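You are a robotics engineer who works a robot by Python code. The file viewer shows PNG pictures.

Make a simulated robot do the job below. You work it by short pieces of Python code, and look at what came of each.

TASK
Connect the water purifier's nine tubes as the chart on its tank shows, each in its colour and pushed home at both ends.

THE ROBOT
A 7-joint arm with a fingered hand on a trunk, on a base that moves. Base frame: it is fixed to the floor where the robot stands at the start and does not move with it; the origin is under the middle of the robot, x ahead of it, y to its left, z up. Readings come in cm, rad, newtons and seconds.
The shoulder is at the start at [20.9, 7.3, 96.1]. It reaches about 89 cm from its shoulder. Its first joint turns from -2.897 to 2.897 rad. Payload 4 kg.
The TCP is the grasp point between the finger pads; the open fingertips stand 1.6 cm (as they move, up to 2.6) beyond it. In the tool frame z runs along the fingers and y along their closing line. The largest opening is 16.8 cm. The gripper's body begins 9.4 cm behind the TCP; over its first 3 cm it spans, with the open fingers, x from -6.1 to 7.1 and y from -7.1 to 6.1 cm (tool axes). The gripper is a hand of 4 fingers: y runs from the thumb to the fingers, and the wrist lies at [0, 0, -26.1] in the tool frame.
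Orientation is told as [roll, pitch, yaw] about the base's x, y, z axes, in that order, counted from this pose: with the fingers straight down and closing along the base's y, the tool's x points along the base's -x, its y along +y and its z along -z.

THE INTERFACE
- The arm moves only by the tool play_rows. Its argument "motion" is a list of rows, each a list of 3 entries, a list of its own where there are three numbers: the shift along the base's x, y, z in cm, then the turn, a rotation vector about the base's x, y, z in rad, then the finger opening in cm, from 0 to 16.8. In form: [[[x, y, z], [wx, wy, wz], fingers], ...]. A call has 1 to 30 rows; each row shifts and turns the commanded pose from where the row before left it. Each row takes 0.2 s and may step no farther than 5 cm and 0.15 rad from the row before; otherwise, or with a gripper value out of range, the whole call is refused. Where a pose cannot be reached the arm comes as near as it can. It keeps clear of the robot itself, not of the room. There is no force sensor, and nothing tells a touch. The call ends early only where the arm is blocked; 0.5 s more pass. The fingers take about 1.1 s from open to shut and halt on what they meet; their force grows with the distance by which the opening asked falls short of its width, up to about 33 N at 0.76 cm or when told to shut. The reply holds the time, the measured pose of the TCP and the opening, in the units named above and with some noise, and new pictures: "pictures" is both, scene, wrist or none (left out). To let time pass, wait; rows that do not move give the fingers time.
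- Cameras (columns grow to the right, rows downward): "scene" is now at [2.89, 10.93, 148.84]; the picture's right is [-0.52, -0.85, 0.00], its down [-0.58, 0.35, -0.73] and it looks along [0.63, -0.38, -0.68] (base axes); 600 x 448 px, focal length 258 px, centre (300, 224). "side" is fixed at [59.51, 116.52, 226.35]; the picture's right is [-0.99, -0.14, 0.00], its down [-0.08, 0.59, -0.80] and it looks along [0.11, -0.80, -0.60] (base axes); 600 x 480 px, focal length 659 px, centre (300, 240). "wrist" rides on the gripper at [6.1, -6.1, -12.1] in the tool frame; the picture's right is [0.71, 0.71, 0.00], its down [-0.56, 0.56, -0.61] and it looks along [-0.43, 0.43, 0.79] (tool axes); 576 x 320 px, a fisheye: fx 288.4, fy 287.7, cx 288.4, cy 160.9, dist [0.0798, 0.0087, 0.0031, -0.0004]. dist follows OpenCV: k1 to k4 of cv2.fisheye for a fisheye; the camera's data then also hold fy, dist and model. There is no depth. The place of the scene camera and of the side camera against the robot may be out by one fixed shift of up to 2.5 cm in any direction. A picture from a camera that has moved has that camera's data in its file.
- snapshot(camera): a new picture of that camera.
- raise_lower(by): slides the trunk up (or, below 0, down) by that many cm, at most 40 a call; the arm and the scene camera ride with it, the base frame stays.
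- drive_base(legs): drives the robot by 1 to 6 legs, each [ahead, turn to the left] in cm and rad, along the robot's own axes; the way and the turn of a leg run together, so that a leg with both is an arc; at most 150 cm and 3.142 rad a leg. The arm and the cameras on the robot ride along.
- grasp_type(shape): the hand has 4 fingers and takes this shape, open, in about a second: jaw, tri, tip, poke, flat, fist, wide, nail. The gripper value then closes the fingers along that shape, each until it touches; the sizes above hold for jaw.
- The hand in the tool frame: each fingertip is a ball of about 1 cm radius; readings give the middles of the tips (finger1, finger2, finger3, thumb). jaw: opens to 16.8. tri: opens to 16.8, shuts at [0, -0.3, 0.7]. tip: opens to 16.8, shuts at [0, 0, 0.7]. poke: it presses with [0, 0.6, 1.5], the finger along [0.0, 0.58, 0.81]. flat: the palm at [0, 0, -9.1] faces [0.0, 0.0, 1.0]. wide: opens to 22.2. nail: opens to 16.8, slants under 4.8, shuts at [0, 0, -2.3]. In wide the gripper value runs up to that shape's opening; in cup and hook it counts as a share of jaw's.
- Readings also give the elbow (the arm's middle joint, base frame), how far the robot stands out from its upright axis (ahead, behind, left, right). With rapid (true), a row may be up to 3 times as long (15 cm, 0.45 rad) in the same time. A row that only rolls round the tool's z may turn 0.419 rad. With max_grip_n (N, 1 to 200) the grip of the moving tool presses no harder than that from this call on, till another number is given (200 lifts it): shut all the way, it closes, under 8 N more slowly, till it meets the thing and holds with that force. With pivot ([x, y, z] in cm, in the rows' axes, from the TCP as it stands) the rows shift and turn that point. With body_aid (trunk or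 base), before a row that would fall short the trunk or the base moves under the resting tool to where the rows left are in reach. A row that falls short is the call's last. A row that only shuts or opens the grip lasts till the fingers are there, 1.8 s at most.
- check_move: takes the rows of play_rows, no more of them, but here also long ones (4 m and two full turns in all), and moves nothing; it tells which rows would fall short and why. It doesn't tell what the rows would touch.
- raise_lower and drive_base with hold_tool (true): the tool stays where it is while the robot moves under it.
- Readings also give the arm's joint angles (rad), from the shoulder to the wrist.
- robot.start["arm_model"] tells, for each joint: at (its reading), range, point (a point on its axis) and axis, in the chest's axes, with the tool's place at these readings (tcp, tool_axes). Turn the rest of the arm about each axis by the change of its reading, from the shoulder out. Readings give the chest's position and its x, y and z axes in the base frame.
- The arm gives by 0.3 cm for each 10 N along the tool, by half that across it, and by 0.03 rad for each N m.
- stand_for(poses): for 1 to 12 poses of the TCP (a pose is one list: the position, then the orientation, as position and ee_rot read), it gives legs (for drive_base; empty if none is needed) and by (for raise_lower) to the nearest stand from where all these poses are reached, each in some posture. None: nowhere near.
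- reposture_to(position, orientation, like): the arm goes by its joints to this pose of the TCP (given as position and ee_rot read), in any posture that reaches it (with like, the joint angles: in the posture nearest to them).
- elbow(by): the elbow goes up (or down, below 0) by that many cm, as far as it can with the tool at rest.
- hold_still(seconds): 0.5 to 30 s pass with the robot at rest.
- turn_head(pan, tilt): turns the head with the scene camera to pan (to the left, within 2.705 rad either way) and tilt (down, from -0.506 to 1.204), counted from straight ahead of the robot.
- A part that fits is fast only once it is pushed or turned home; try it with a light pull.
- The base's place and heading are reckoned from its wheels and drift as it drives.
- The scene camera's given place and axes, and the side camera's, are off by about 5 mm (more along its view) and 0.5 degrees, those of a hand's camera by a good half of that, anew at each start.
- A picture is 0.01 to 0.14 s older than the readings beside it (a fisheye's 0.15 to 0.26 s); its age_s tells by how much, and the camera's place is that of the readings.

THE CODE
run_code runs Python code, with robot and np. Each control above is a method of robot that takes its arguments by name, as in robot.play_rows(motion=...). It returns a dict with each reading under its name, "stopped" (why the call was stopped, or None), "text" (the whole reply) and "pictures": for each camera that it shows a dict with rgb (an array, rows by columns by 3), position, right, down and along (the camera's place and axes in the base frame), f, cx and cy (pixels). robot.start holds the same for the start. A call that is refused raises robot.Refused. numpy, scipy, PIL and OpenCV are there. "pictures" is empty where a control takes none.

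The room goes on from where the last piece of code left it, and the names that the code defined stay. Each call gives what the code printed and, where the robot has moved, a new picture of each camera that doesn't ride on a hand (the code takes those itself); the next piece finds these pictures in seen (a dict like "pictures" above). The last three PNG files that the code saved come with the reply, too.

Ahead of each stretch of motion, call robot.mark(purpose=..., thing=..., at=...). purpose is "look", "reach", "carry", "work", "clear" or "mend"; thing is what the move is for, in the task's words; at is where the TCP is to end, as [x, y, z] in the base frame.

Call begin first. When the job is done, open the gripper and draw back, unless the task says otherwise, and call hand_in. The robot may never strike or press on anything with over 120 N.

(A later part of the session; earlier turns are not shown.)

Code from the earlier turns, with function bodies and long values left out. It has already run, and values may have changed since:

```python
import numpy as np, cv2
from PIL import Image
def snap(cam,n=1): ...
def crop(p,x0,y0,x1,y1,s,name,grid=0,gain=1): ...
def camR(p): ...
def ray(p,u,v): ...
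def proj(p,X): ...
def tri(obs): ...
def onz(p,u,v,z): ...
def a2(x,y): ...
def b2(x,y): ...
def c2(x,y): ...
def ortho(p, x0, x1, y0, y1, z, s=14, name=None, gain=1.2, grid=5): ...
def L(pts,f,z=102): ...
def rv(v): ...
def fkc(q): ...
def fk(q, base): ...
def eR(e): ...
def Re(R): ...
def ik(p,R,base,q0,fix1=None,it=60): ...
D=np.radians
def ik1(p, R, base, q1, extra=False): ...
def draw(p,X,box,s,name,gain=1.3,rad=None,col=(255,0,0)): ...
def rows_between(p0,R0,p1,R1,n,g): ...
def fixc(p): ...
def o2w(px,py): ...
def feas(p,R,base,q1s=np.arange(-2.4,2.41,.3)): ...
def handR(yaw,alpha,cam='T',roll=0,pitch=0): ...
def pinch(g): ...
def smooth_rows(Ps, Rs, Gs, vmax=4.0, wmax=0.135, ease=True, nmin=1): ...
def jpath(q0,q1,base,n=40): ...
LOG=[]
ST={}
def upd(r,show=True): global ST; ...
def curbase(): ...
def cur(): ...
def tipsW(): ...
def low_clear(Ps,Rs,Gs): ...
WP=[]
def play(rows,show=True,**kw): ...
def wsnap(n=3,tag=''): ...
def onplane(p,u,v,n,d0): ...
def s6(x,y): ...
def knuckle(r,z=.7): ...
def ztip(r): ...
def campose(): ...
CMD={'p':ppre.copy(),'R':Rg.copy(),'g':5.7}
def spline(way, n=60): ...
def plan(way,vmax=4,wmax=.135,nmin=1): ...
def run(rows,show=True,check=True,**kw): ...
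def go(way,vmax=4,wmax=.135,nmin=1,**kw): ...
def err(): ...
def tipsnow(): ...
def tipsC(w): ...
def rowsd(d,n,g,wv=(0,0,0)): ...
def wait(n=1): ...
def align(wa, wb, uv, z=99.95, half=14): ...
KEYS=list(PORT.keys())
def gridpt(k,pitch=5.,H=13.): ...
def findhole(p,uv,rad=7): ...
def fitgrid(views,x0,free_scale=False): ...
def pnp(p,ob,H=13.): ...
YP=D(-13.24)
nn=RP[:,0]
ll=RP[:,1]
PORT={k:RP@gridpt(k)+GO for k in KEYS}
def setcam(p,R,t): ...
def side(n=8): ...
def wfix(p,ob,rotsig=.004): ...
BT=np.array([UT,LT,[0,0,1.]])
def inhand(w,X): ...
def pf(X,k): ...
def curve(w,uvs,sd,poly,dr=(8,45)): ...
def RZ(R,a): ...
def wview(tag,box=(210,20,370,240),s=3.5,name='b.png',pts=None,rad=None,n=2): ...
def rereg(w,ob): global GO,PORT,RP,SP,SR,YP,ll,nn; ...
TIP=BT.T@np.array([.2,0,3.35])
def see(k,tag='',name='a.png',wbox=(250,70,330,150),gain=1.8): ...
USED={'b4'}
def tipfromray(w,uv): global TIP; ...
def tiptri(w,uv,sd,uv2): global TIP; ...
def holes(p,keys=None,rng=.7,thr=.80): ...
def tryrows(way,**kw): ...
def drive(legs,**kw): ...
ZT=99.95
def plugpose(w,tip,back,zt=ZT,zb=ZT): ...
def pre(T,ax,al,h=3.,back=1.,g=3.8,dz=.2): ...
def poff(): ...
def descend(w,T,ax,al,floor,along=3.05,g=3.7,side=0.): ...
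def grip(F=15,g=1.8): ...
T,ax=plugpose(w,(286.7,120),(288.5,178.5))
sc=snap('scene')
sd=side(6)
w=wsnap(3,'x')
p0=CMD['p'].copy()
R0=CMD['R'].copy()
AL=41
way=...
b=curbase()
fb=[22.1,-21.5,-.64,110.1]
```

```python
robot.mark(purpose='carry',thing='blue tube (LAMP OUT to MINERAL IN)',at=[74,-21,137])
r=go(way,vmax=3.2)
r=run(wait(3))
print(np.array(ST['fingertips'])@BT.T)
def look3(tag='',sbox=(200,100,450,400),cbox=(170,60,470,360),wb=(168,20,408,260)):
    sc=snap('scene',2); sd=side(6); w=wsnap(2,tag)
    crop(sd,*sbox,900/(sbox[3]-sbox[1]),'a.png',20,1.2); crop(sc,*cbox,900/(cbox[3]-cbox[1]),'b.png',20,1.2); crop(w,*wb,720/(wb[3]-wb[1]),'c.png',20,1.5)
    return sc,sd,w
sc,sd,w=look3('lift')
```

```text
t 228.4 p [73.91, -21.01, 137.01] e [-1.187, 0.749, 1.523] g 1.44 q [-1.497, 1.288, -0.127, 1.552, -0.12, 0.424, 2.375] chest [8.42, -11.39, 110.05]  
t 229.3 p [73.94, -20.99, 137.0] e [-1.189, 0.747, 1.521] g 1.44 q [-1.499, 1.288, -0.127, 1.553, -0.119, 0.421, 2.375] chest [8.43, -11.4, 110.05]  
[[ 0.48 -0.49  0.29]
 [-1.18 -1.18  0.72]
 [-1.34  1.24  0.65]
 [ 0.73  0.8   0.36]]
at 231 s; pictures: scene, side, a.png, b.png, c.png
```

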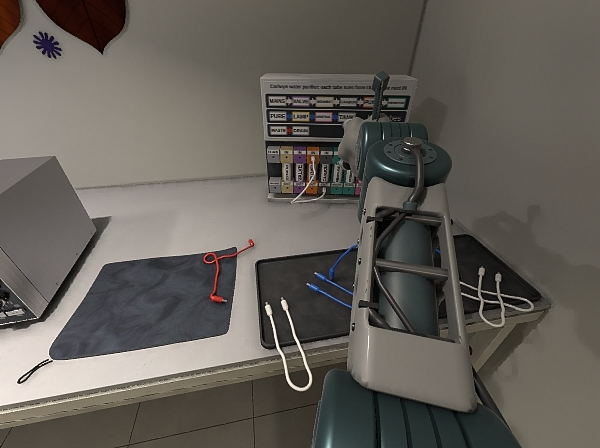

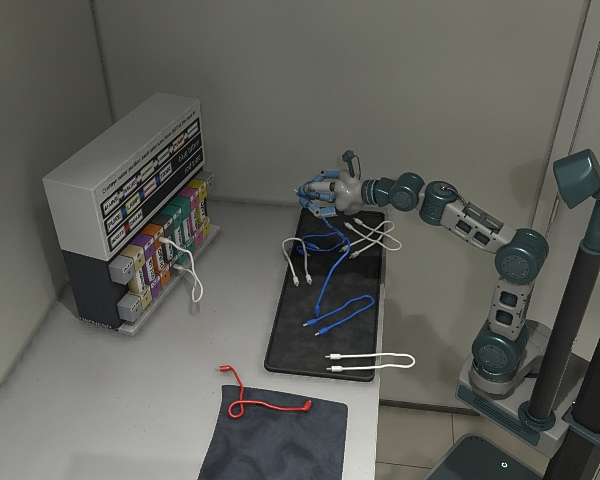

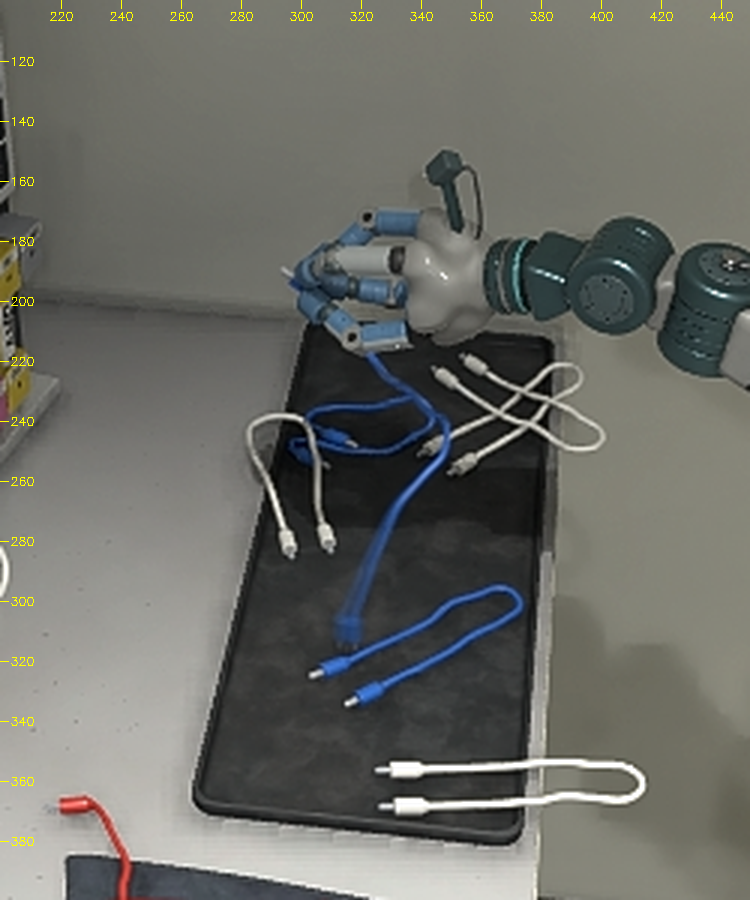

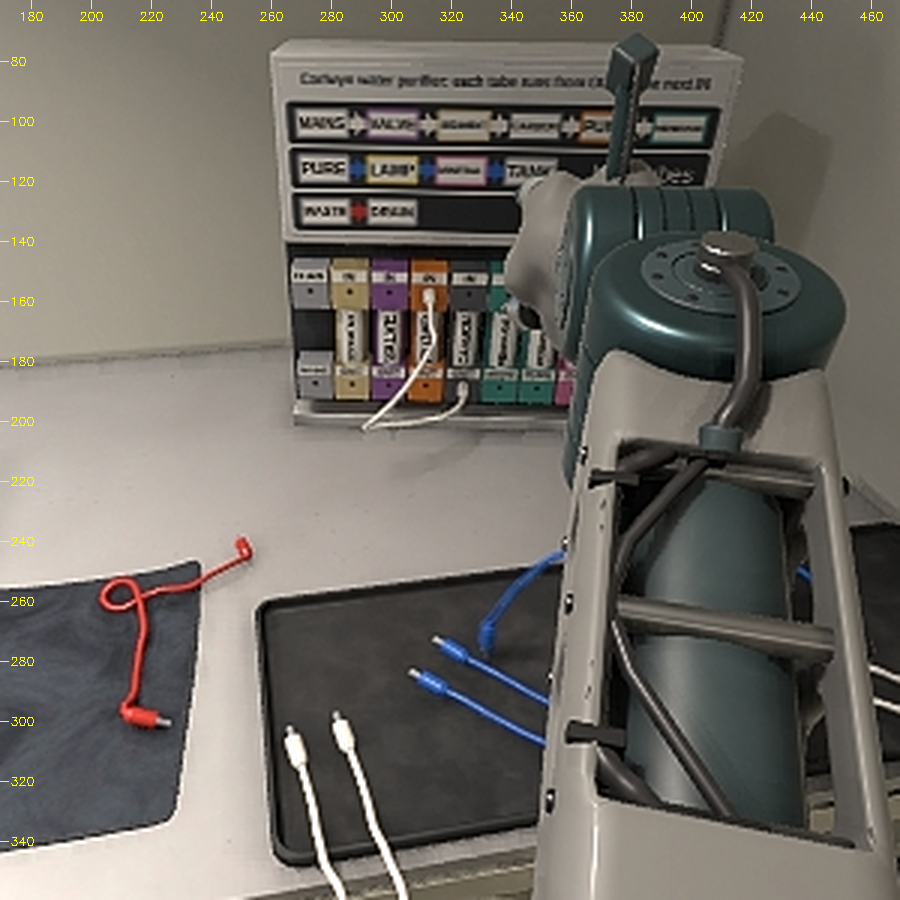

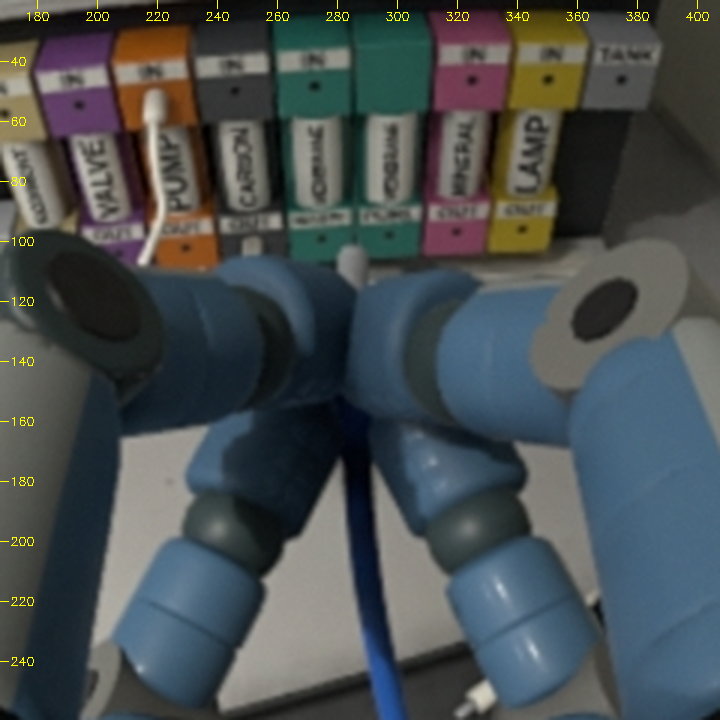

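```python
sc,sd,w=look3('lift2')
print(tri([(sd,315.5,310),(sc,331.5,272)]))
X=w['pt']+w['Rt']@TIP; print(X,proj(sd,X),proj(w,X))
```

```text
(array([ 70.82, -14.19, 104.67]), [0.65, 0.65])
[ 76.97 -21.79 136.31] [295.4  191.44] [285.4  114.39]
at 232 s; pictures: a.png, b.png, c.png
```

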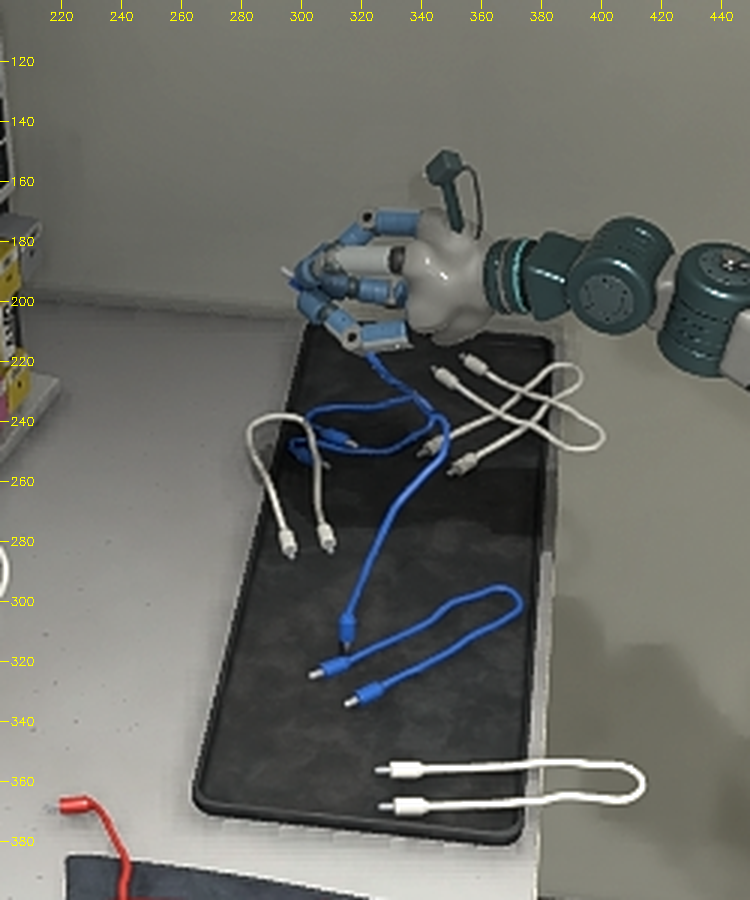

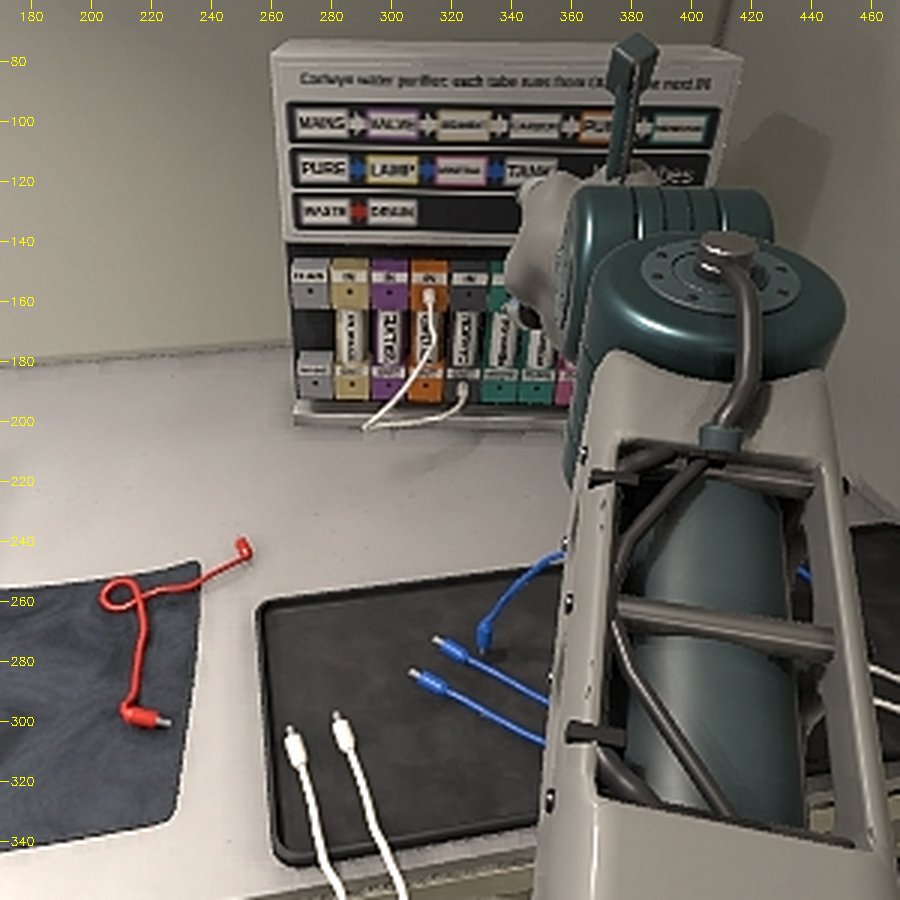

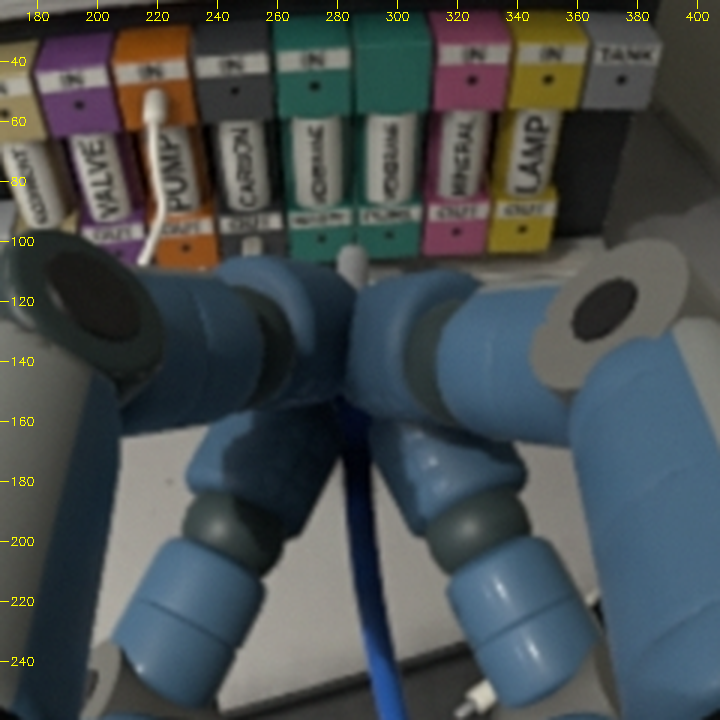

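```python
robot.mark(purpose='carry',thing='blue tube (LAMP OUT to MINERAL IN)',at=[87.6,-31.2,137])
r=drive([[17,0]]); CH0=np.array(ST['chest position'])
CMD['p'],CMD['R']=campose()
sc,sd,w=look3('front',sbox=(30,80,380,400))
ob=holes(w,[k for k in KEYS if k not in USED],rng=1.2); print(ob)
pts=[PORT['t0']+2.5*ll+[0,0,h] for h in (0,5,10,15,20,25,30)]
draw(sd,pts,(30,80,380,400),900/320,'a.png')
```

```text
base [ 22.02 -21.31  -0.64 110.07] p [ 87.45 -31.11 136.99] None
{'t0': array([ 85.61, 121.94]), 't1': array([111.11, 118.84]), 't2': array([138.57, 115.72]), 't5': array([231.46, 107.15]), 't7': array([297.74, 102.81]), 't8': array([330.28, 101.27]), 't9': array([361.7, 100.1]), 'b0': array([118.84, 166.89])}
at 240 s; pictures: scene, side, b.png, c.png, a.png
```

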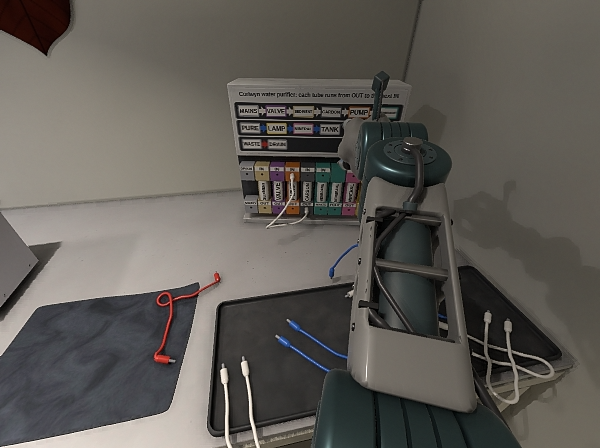

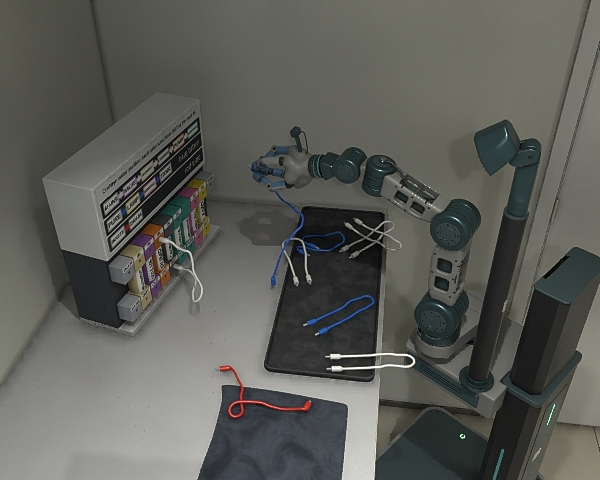

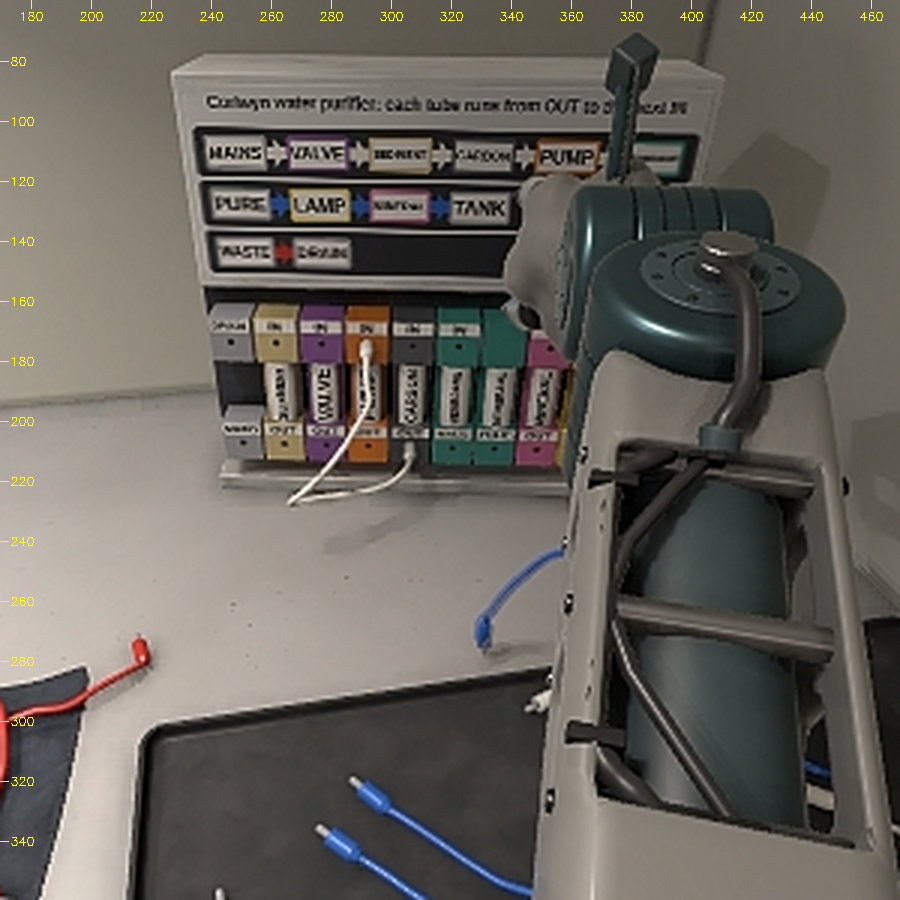

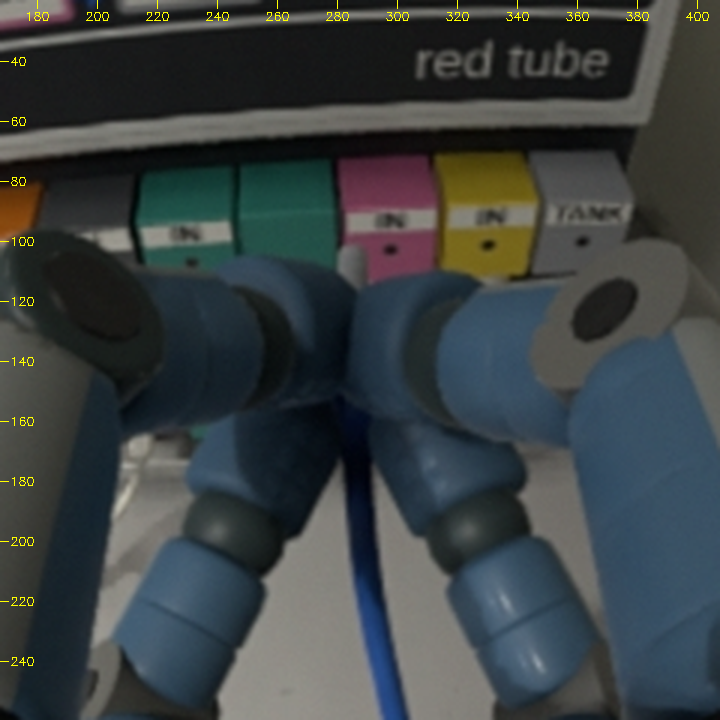

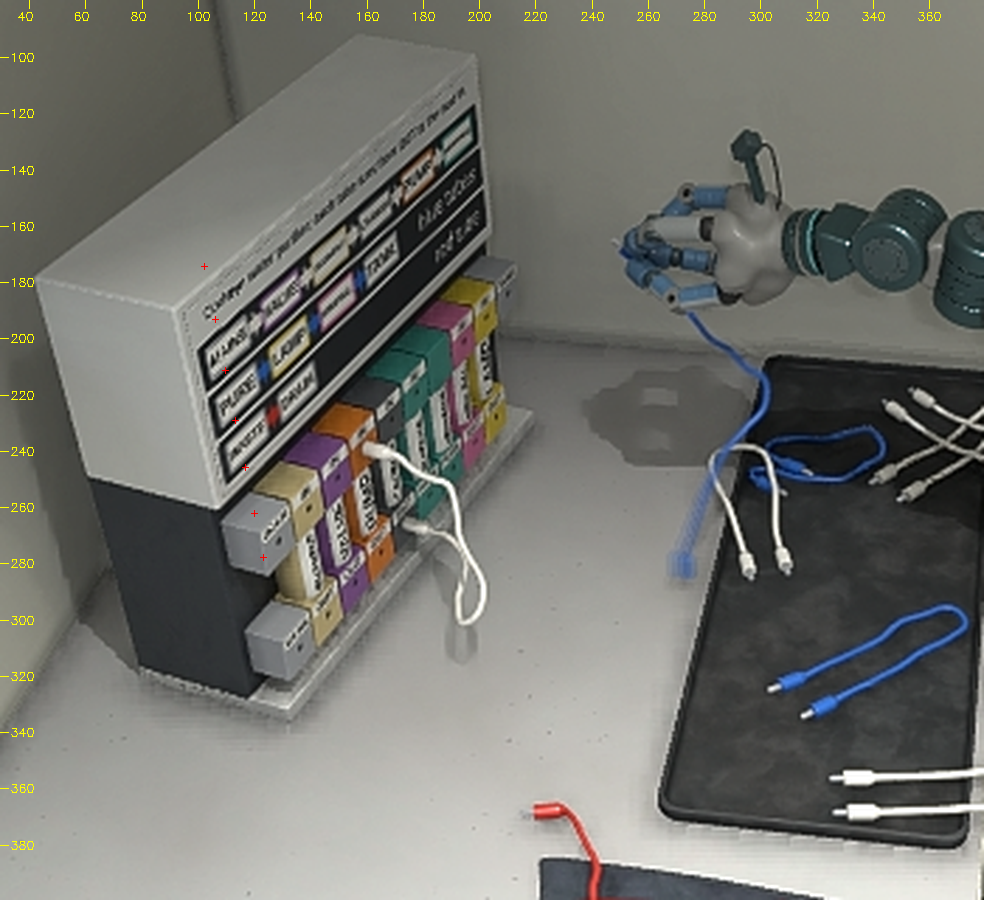

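```python
rereg(w,ob)
def PP(k,d,l=0,h=0,z=None):
    P=PORT[k]-d*nn+l*ll+[0,0,h]
    if z is not None: P[2]=z
    return P
robot.mark(purpose='carry',thing='blue tube: lay its free plug down before the purifier',at=list(PP('b8',12,3,z=127.5)))
way=[(PP('b8',5.5,3,z=135.6),handR(YP,D(AL),pitch=D(22)),1.0)]
print(tryrows(way,vmax=3))
r=go(way,vmax=2.6)
way=[(PP('b8',12,3,z=127.5),handR(YP,D(AL),pitch=D(18)),1.0)]
r=go(way,vmax=1.4)
r=run(wait(2),show=False)
sc,sd,w=look3('lay',sbox=(150,100,400,340))
```

```text
rereg [-0.1   0.23 -0.01] -0.09602702260474653 res 0.15644154407465294
(8, 'every row is in reach')
t 242.4 p [103.08, -40.52, 135.46] e [-1.117, 0.736, 1.649] g 0.95 q [-1.007, 0.81, 0.4, 0.895, -0.236, 0.6, 2.419] chest [22.03, -21.32, 110.07]  
t 244.6 p [96.91, -38.87, 127.58] e [-1.036, 0.713, 1.706] g 0.95 q [-1.255, 1.173, 0.216, 1.384, -0.321, 0.368, 2.342] chest [22.13, -21.43, 109.98]
at 245 s; pictures: scene, side, a.png, b.png, c.png
```

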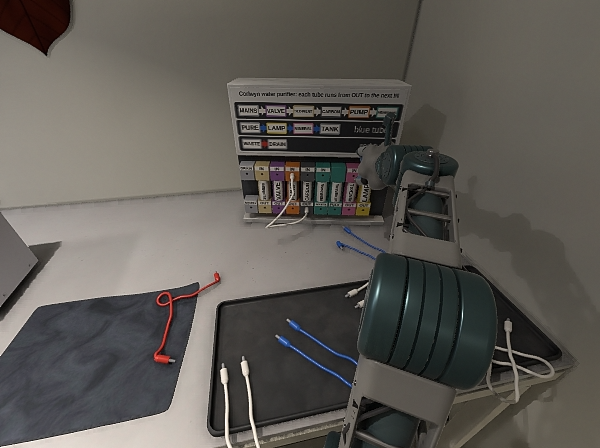

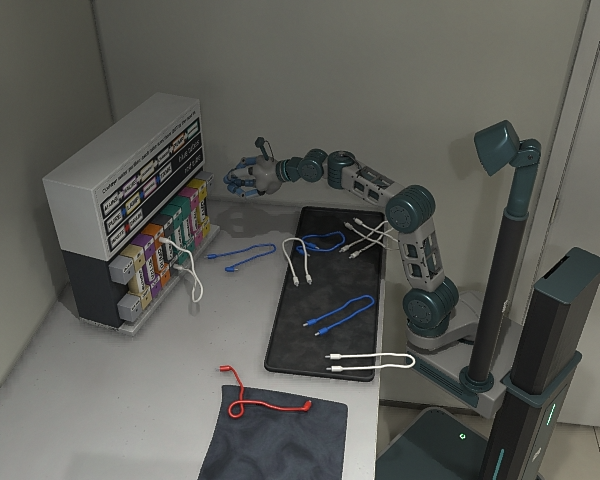

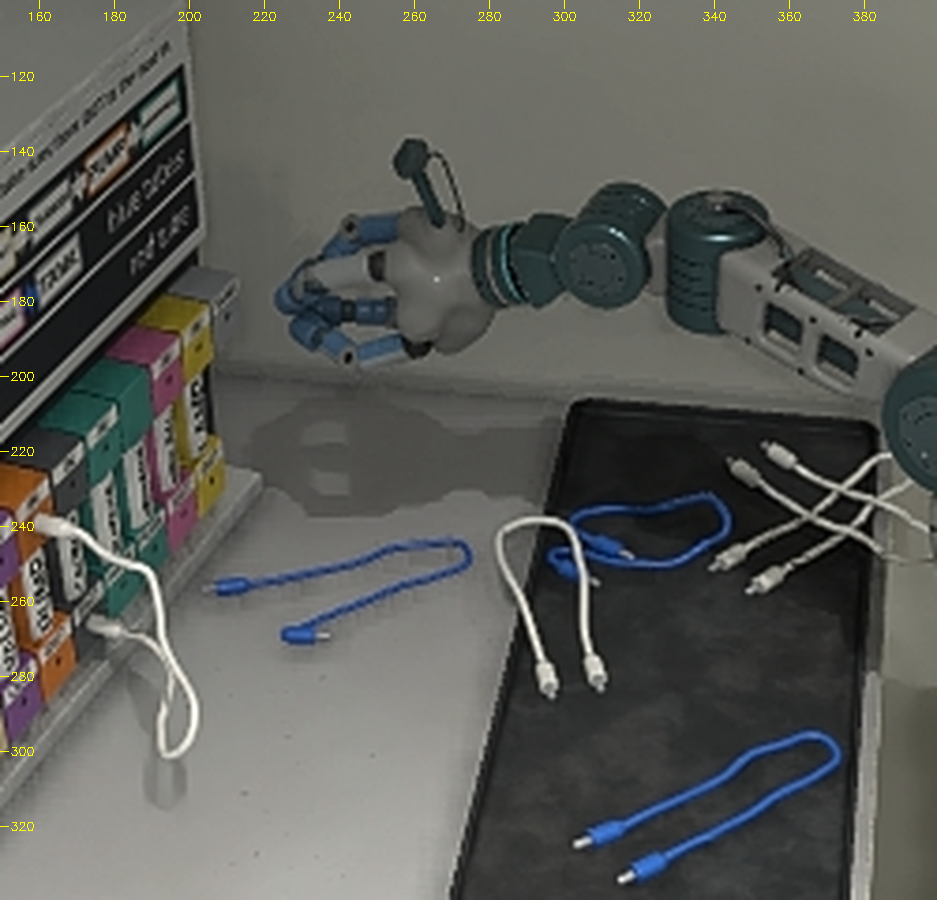

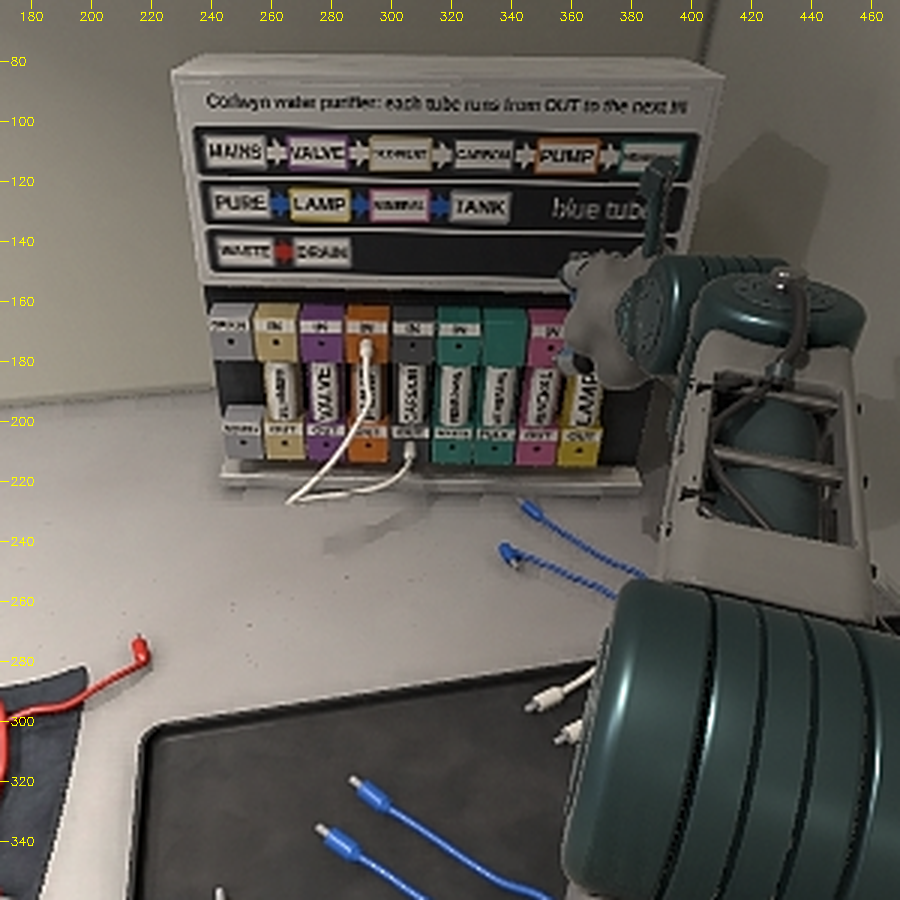

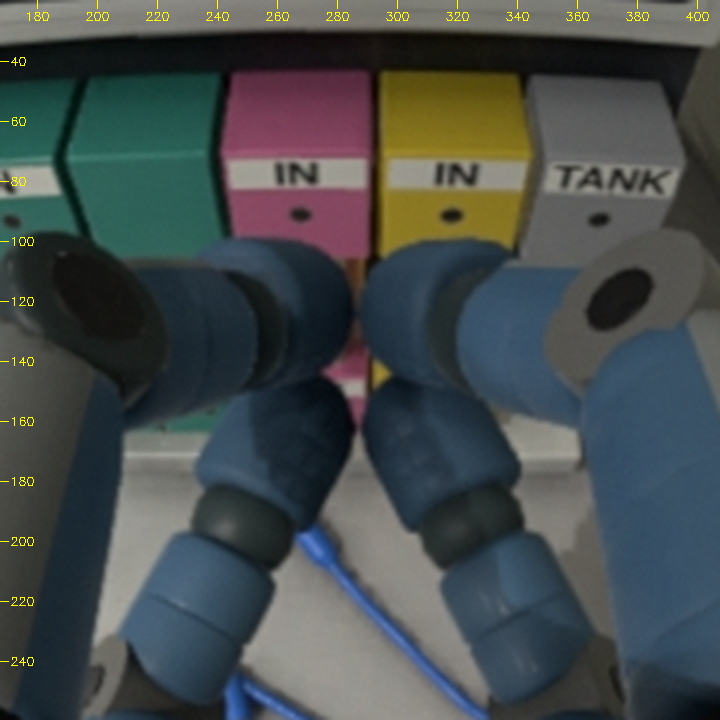

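```python
for i,r in enumerate(LOG):
    if 'fingertips' not in r: continue
    f=np.array(r['fingertips'])@BT.T
    if np.hypot(f[1,0],f[1,1])<2.4:
        print(i,r['t'],np.round(r['position'],1),'g',r['gripper_width'],'low',f[1].round(2),f[2].round(2),'up',f[0].round(2),f[3].round(2),'d',round(np.linalg.norm(f[1]-f[2]),2))
```

```text
-0.71  0.69] [0.57 0.56 0.85] d 1.98
10 35.7 [ 74.7 -14.8 116. ] g 0.01 low [-0.97 -1.01  0.79] [-0.92  0.96  0.88] up [ 0.56 -0.71  0.69] [0.57 0.56 0.85] d 1.98
11 38.4 [ 99.4 -21.2 119.2] g 0.01 low [-0.97 -1.01  0.79] [-0.92  0.96  0.88] up [ 0.56 -0.71  0.69] [0.57 0.56 0.85] d 1.98
12 38.8 [ 99.4 -21.2 119.2] g 0.01 low [-0.97 -1.01  0.79] [-0.92  0.96  0.88] up [ 0.56 -0.71  0.69] [0.57 0.56 0.85] d 1.98
13 40.6 [105.6 -23.2 106.3] g 0.01 low [-0.97 -1.01  0.79] [-0.89  0.99  0.72] up [ 0.56 -0.71  0.69] [0.57 0.56 0.85] d 2.0
14 40.8 [105.6 -23.1 106.3] g 0.01 low [-0.97 -1.01  0.79] [-0.89  0.99  0.72] up [ 0.56 -0.71  0.69] [0.57 0.56 0.85] d 2.0
15 41.9 [107.2 -23.7 106.4] g 0.01 low [-0.97 -1.01  0.79] [-0.89  0.99  0.72] up [ 0.56 -0.71  0.69] [0.57 0.56 0.85] d 2.0
16 43.0 [108.3 -24.1 106.4] g 0.01 low [-0.97 -1.01  0.79] [-0.89  0.99  0.72] up [ 0.56 -0.71  0.69] [0.57 0.56 0.85] d 2.0
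17 44.1 [109.  -24.1 106.4] g 0.01 low [-0.97 -1.01  0.79] [-0.89  0.99  0.72] up [ 0.56 -0.71  0.69] [0.47 0.56 0.69] d 2.0
18 45.0 [108.9 -23.9 106.4] g 0.01 low [-0.97 -1.01  0.79] [-0.89  0.99  0.72] up [ 0.56 -0.71  0.69] [0.47 0.56 0.69] d 2.0
23 52.5 [ 85.3 -24.1 101.8] g 3.83 low [-1.65 -1.59  0.4 ] [-1.56  1.61  0.28] up [ 1.44 -1.51  0.41] [1.66 1.68 0.48] d 3.21
24 54.0 [ 85.3 -24.1 101.8] g 0.02 low [-1.1  -1.2   0.87] [-1.03  1.05  0.87] up [ 1.02 -1.06  1.09] [0.96 0.91 0.77] d 2.24
25 59.5 [ 95.  -30.1 102.1] g 0.01 low [-0.95 -1.    0.8 ] [-0.83  0.83  0.84] up [ 1.03 -1.05  1.06] [0.71 0.75 0.64] d 1.84
26 66.8 [ 90.1 -30.4 101.3] g 0.01 low [-0.95 -1.    0.8 ] [-0.83  0.83  0.84] up [ 0.95 -1.01  0.88] [0.71 0.75 0.64] d 1.84
29 75.7 [104.3 -26.4 102.9] g 2.35 low [-1.4  -1.34  0.67] [-1.4   1.36  0.59] up [ 1.46 -1.44  0.63] [1.46 1.42 0.56] d 2.7
30 76.0 [104.3 -26.4 102.9] g 2.34 low [-1.38 -1.38  0.71] [-1.39  1.41  0.7 ] up [ 1.46 -1.44  0.63] [1.46 1.42 0.56] d 2.79
31 77.3 [104.4 -26.8 101.5] g 2.34 low [-1.36 -1.36  0.61] [-1.42  1.32  0.7 ] up [ 1.46 -1.44  0.63] [1.46 1.42 0.56] d 2.69
32 78.0 [104.4 -26.8 101.6] g 2.37 low [-1.39 -1.44  0.62] [-1.42  1.32  0.7 ] up [ 1.46 -1.44  0.63] [1.46 1.42 0.56] d 2.77
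33 79.9 [104.5 -26.9 101.3] g 0.01 low [-0.84 -0.84  0.75] [-0.93  0.91  0.77] up [ 0.74 -0.64  1.  ] [0.68 0.65 0.89] d 1.76
34 82.0 [104.1 -26.7 102.5] g 0.01 low [-0.81 -0.83  0.87] [-0.78  0.82  0.74] up [ 0.74 -0.64  1.  ] [0.68 0.65 0.89] d 1.65
35 87.7 [102.8 -26.9 106.6] g 0.01 low [-0.81 -0.83  0.87] [-0.78  0.82  0.74] up [ 0.74 -0.64  1.  ] [0.68 0.65 0.89] d 1.65
36 92.2 [ 98.1 -26.4 101.3] g 0.01 low [-0.81 -0.83  0.87] [-0.78  0.82  0.74] up [ 0.74 -0.64  1.  ] [0.68 0.65 0.89] d 1.65
37 92.6 [ 98.1 -26.4 101.3] g 0.01 low [-0.81 -0.83  0.87] [-0.78  0.82  0.74] up [ 0.74 -0.64  1.  ] [0.68 0.65 0.89] d 1.65
38 96.3 [ 98.1 -26.4 101.7] g 2.68 low [-1.51 -1.61  0.66] [-1.58  1.5   0.66] up [ 1.51 -1.55  0.75] [1.58 1.63 0.71] d 3.11
39 97.5 [ 99.5 -27.6 101.8] g 2.64 low [-1.63 -1.59  0.77] [-1.62  1.69  0.69] up [ 1.51 -1.55  0.75] [1.58 1.63 0.71] d 3.28
40 99.9 [ 99.7 -27.6 101.1] g 0.12 low [-1.05 -1.06  0.45] [-0.93  0.92  0.43] up [ 0.64 -0.57  0.86] [0.58 0.61 0.79] d 1.98
41 102.4 [105.3 -27.3 106.2] g 0.0 low [-1.   -0.98  0.54] [-0.89  0.89  0.49] up [ 0.64 -0.57  0.86] [0.58 0.61 0.79] d 1.87
42 103.2 [105.3 -27.2 106.2] g 0.0 low [-1.   -0.98  0.54] [-0.89  0.89  0.49] up [ 0.64 -0.57  0.86] [0.58 0.61 0.79] d 1.87
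43 109.1 [101.9 -26.9 101.2] g 0.0 low [-1.   -0.98  0.54] [-0.89  0.89  0.49] up [ 0.64 -0.57  0.86] [0.58 0.61 0.79] d 1.87
44 109.4 [102.  -26.9 101.2] g 0.0 low [-1.   -0.98  0.54] [-0.89  0.89  0.49] up [ 0.64 -0.57  0.86] [0.58 0.61 0.79] d 1.87
45 110.7 [101.9 -27.  101.6] g 2.57 low [-1.56 -1.54  0.61] [-1.53  1.55  0.52] up [ 1.49 -1.55  0.57] [1.61 1.49 0.73] d 3.09
50 116.1 [107.5 -27.9 101.5] g 2.4 low [-1.38 -1.24  0.49] [-1.34  1.24  0.57] up [ 0.56 -0.53 -0.05] [0.84 0.83 0.23] d 2.48
51 117.3 [105.7 -27.8 105.8] g 2.4 low [-1.38 -1.24  0.49] [-1.34  1.24  0.57] up [ 0.56 -0.53 -0.05] [0.84 0.83 0.23] d 2.48
52 133.9 [105.8 -28.2 105.8] g 2.28 low [-1.17 -1.29  0.43] [-1.34  1.24  0.57] up [ 0.54 -0.47  0.09] [0.84 0.83 0.23] d 2.54
53 136.0 [108.3 -19.7 120.7] g 2.28 low [-1.26 -1.26  0.51] [-1.34  1.24  0.57] up [ 0.54 -0.47  0.09] [0.84 0.83 0.23] d 2.51
54 137.7 [108.3 -19.7 120.7] g 2.27 low [-1.26 -1.26  0.51] [-1.34  1.24  0.57] up [ 0.54 -0.47  0.09] [0.84 0.83 0.23] d 2.51
55 138.7 [110.2 -20.3 120.6] g 2.27 low [-1.26 -1.26  0.51] [-1.34  1.24  0.57] up [ 0.54 -0.47  0.09] [0.84 0.83 0.23] d 2.51
56 140.4 [111.4 -20.4 120.6] g 2.27 low [-1.26 -1.26  0.51] [-1.19  1.24  0.45] up [ 0.54 -0.47  0.09] [0.84 0.83 0.23] d 2.5
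57 141.9 [112.  -20.6 120.6] g 2.24 low [-1.28 -1.24  0.38] [-1.19  1.24  0.45] up [ 0.54 -0.47  0.09] [0.75 0.81 0.22] d 2.48
58 142.9 [111.7 -20.8 120.6] g 2.22 low [-1.12 -1.2   0.35] [-1.29  1.25  0.46] up [ 0.54 -0.47  0.09] [0.81 0.86 0.15] d 2.45
67 154.8 [ 48.8 -10.4 100. ] g 0.11 low [-0.95 -0.95  0.91] [-0.98  1.    0.85] up [ 0.89 -0.83  0.84] [1.1  1.12 0.83] d 1.95
68 156.3 [ 50.4 -10.8 105.4] g 0.11 low [-0.79 -0.79  0.69] [-0.98  0.86  0.73] up [ 0.76 -0.79  0.67] [0.83 0.79 0.71] d 1.67
69 161.9 [ 64.2 -34.  111.9] g 0.12 low [-0.79 -0.79  0.69] [-0.76  0.77  0.71] up [ 0.76 -0.79  0.67] [0.74 0.68 0.66] d 1.56
70 162.6 [ 64.2 -34.  111.9] g 0.12 low [-0.79 -0.79  0.69] [-0.76  0.77  0.71] up [ 0.76 -0.79  0.67] [0.74 0.68 0.66] d 1.56
71 165.0 [ 59.  -27.  123.1] g 0.11 low [-0.79 -0.79  0.69] [-0.76  0.77  0.71] up [ 0.76 -0.79  0.67] [0.74 0.68 0.66] d 1.56
72 165.7 [ 59. -27. 123.] g 0.11 low [-0.79 -0.79  0.69] [-0.76  0.77  0.71] up [ 0.76 -0.79  0.67] [0.74 0.68 0.66] d 1.56
73 172.3 [ 64.2 -34.9 107.2] g 0.12 low [-0.79 -0.79  0.69] [-0.76  0.77  0.71] up [ 0.76 -0.79  0.67] [0.74 0.68 0.66] d 1.56
74 172.8 [ 64.3 -34.9 107.2] g 0.12 low [-0.79 -0.79  0.69] [-0.76  0.77  0.71] up [ 0.76 -0.79  0.67] [0.74 0.68 0.66] d 1.56
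75 175.9 [ 59.6 -34.1 101.3] g 0.12 low [-0.79 -0.79  0.69] [-0.76  0.77  0.71] up [ 0.76 -0.79  0.67] [0.74 0.68 0.66] d 1.56
82 191.3 [ 71.7 -32.2 101.8] g 2.25 low [-1.28 -1.24  0.39] [-1.23  1.24  0.35] up [ 0.63 -0.63  0.16] [0.74 0.78 0.14] d 2.48
83 194.0 [ 76.9 -24.1 131. ] g 2.21 low [-1.27 -1.34  0.51] [-1.24  1.26  0.51] up [ 0.63 -0.63  0.16] [0.74 0.78 0.14] d 2.6
84 194.5 [ 77.  -24.1 131. ] g 2.21 low [-1.27 -1.34  0.51] [-1.24  1.26  0.51] up [ 0.63 -0.63  0.16] [0.74 0.78 0.14] d 2.6
85 204.1 [ 95.    6.3 101.8] g 2.16 low [-1.17 -1.15  0.51] [-1.15  1.22  0.39] up [ 0.55 -0.51  0.12] [0.74 0.78 0.14] d 2.38
86 204.5 [ 95.    6.3 101.8] g 2.16 low [-1.17 -1.15  0.51] [-1.15  1.22  0.39] up [ 0.55 -0.51  0.12] [0.74 0.78 0.14] d 2.38
92 214.0 [ 67.2 -23.6 102.1] g 1.88 low [-1.36 -1.35  0.73] [-1.36  1.34  0.66] up [ 1.29 -1.29  0.56] [1.26 1.3  0.57] d 2.69
93 215.8 [ 67.4 -23.8 115.6] g 1.84 low [-1.36 -1.35  0.73] [-1.36  1.34  0.66] up [ 1.17 -1.3   0.74] [1.26 1.3  0.57] d 2.69
94 216.0 [ 67.4 -23.9 115.5] g 1.84 low [-1.36 -1.35  0.73] [-1.36  1.34  0.66] up [ 1.17 -1.3   0.74] [1.26 1.3  0.57] d 2.69
99 225.3 [ 67.8 -24.  101.9] g 1.44 low [-1.18 -1.18  0.72] [-1.34  1.24  0.65] up [ 0.48 -0.49  0.29] [0.73 0.8  0.36] d 2.42
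100 228.4 [ 73.9 -21.  137. ] g 1.44 low [-1.18 -1.18  0.72] [-1.34  1.24  0.65] up [ 0.48 -0.49  0.29] [0.73 0.8  0.36] d 2.42
101 229.3 [ 73.9 -21.  137. ] g 1.44 low [-1.18 -1.18  0.72] [-1.34  1.24  0.65] up [ 0.48 -0.49  0.29] [0.73 0.8  0.36] d 2.42
102 238.2 [ 87.4 -31.1 137. ] g 1.44 low [-1.18 -1.18  0.72] [-1.13  1.27  0.67] up [ 0.48 -0.49  0.29] [0.73 0.8  0.36] d 2.45
103 242.4 [103.1 -40.5 135.5] g 0.95 low [-1.04 -1.01  0.54] [-0.97  1.01  0.65] up [ 0.97 -1.    0.74] [1.07 1.12 0.77] d 2.03
104 244.6 [ 96.9 -38.9 127.6] g 0.95 low [-1.04 -1.01  0.54] [-0.97  1.01  0.65] up [ 0.97 -1.    0.74] [1.07 1.12 0.77] d 2.03
105 245.0 [ 96.9 -38.9 127.6] g 0.95 low [-1.04 -1.01  0.54] [-0.97  1.01  0.65] up [ 0.97 -1.    0.74] [1.07 1.12 0.77] d 2.03
at 245 s; pictures: none, as the robot has not moved
```

```python
print([(i,p['tag']) for i,p in enumerate(WP)][-22:])
wx=[p for p in WP if p['tag']=='x'][-1]
T=onz(wx,286.5,108.5,ZT); tp=tipsC(wx); m=(tp[1]+tp[2])/2; ax=np.array([np.cos(D(-38.7)),np.sin(D(-38.7)),0])
print(T,tp,(T-m)@ax,m[2]-ZT)
ims=[]
for p in WP[-9:]:
    crop(p,240,80,336,200,3.4,'_t.png',10,1.8); im=np.array(Image.open('_t.png')); cv2.putText(im,p['tag'],(100,400),0,.7,(255,255,255),2); ims.append(im)
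Image.fromarray(np.vstack([np.hstack(ims[:4]),np.hstack(ims[4:8])])).save('b.png')
import os; os.remove('_t.png')
ortho(sd,78,115,-58,-20,99.6,24,'a.png')
crop(w,0,0,576,320,2.4,'c.png',20,1.5)
```

```text
[(42, 'home t3'), (43, 'pull t3'), (44, 'done1'), (45, 'over red'), (46, 'red astride'), (47, 'red lifted'), (48, 'red over'), (49, 'red low'), (50, 'over bl2b'), (51, 'over red plug'), (52, 'red pinched'), (53, 'red parked'), (54, 'over bl2b'), (55, 'astride'), (56, 'lifted'), (57, 'over bl2b'), (58, 'pinched'), (59, 'x'), (60, 'lift'), (61, 'lift2'), (62, 'front'), (63, 'lay')]
[ 70.26 -25.96  99.95] [[ 67.94 -24.83 102.19]
 [ 66.93 -24.9  100.65]
 [ 68.3  -22.9  100.58]
 [ 68.91 -23.95 102.33]] 3.358387527902183 0.6639988403635044
at 245 s; pictures: b.png, a.png, c.png
```

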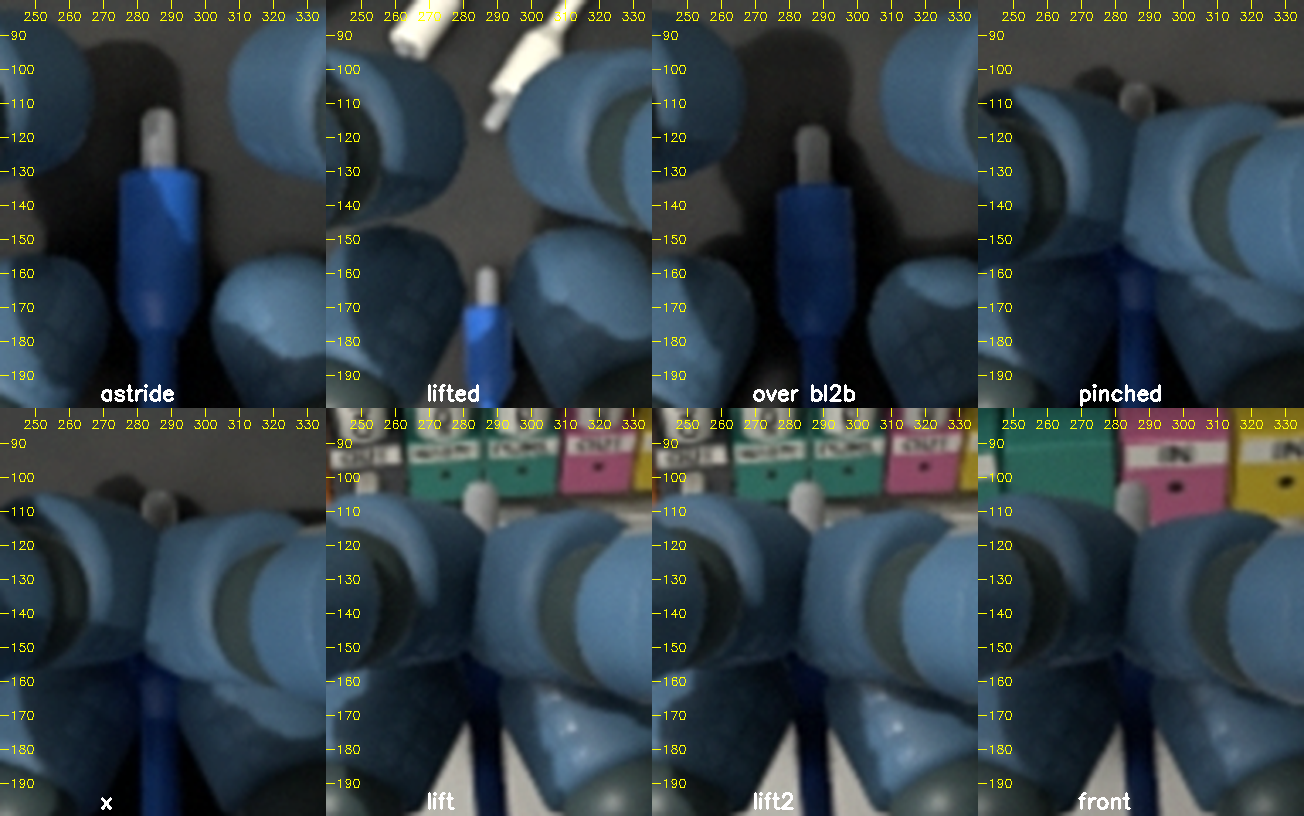

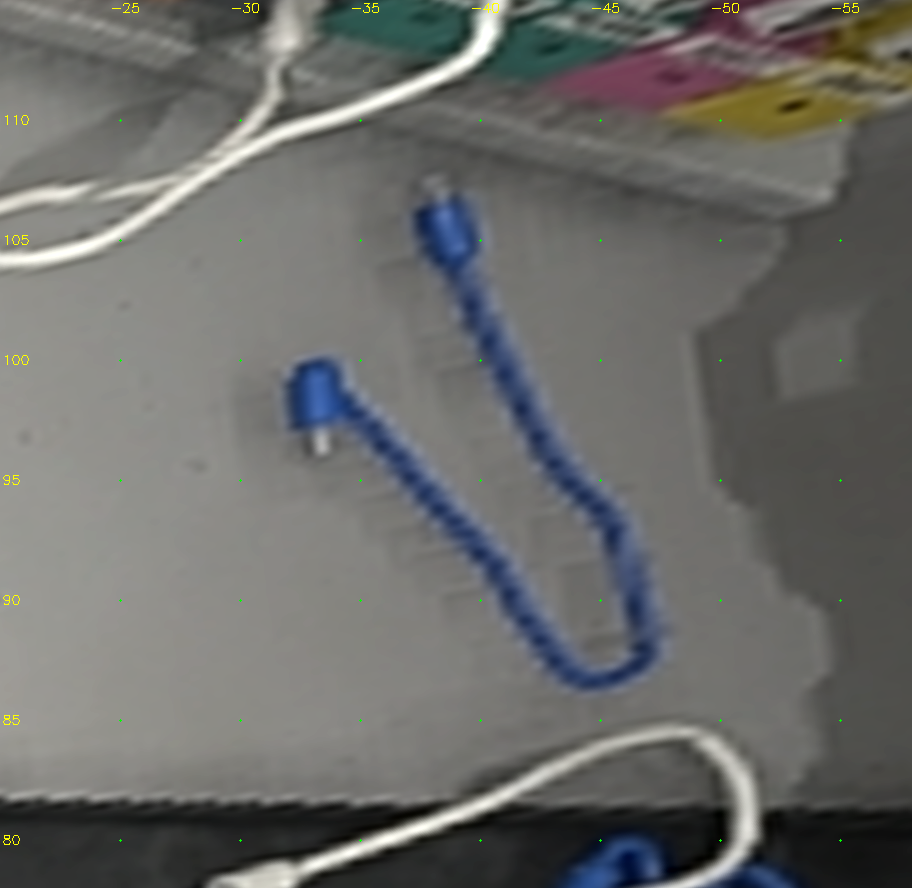

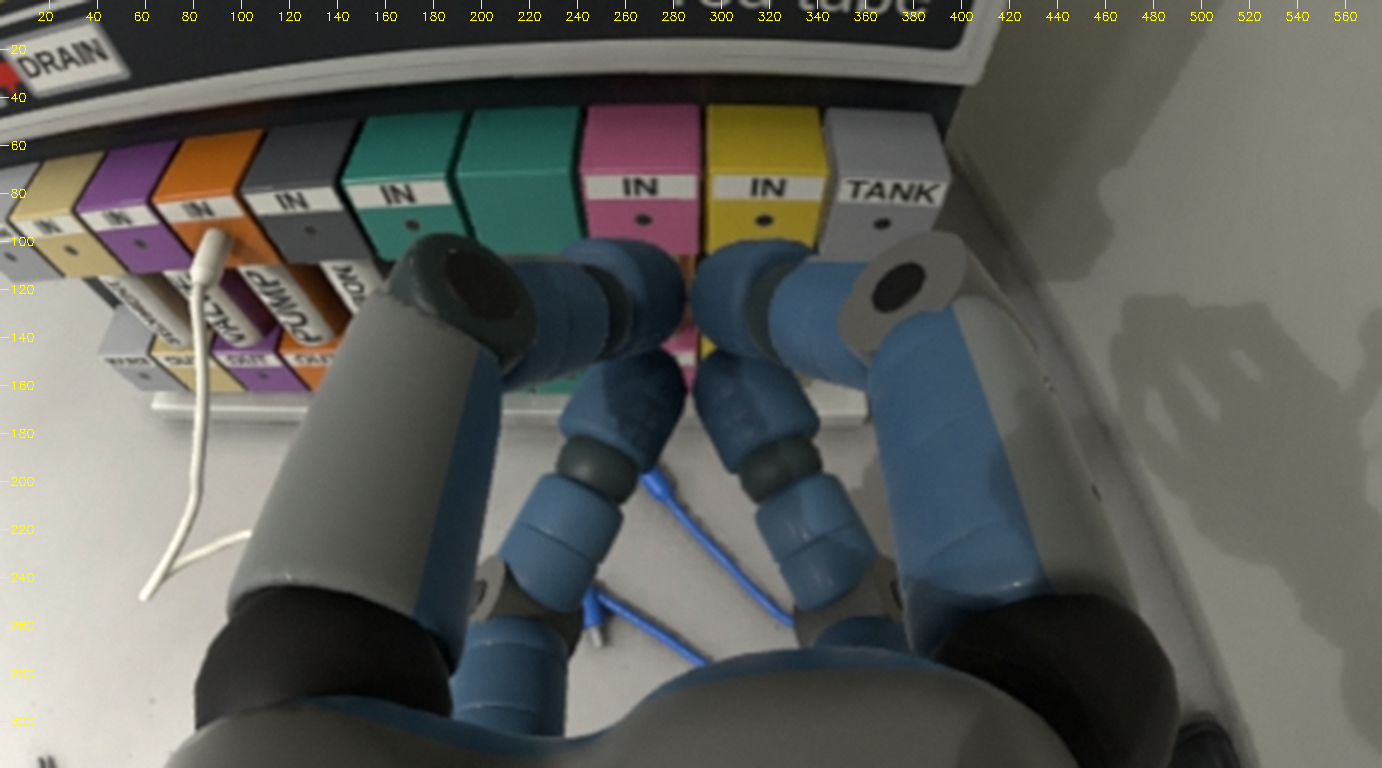

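```python
ZB=99.78
T=np.array([107.3,-37.9,ZB]); ax=np.array([np.cos(D(12)),np.sin(D(12)),0]); print(pf(T,'b7'))
AL=42
P,Rg,g=pre(T,ax,AL,h=2.6,back=.8,g=3.7)
way=[(P+[-2,0,9],handR(D(4),D(AL),pitch=D(4)),3.2),(P,Rg,3.7)]
print(P,tryrows(way,vmax=3.5)); print([(a,b) for a,b,c in feas(P-[0,0,2.6],Rg,curbase())[:6]])
robot.mark(purpose='mend',thing='blue tube: take up its plug again',at=list(P))
r=go(way,vmax=3.5); run(wait(1),show=False)
w=wview('over bl2b again',box=(220,40,350,220),s=5,name='b.png',pts=[T])
```

```text
[-2.08  1.21 -6.27]
[104.07 -38.59 104.23] (8, 'every row is in reach')
[(np.float64(1.1), np.float64(-0.0)), (np.float64(1.05), np.float64(-0.3)), (np.float64(0.95), np.float64(-0.6)), (np.float64(0.88), np.float64(0.3)), (np.float64(0.86), np.float64(-0.9)), (np.float64(0.44), np.float64(-1.2))]
t 247.1 p [104.0, -38.86, 104.19] e [-0.666, 0.553, 2.371] g 3.48 q [-0.937, 0.88, 0.77, 1.115, -0.648, 0.496, 2.103] chest [21.95, -21.55, 110.21]
at 247 s; pictures: scene, side, b.png
```

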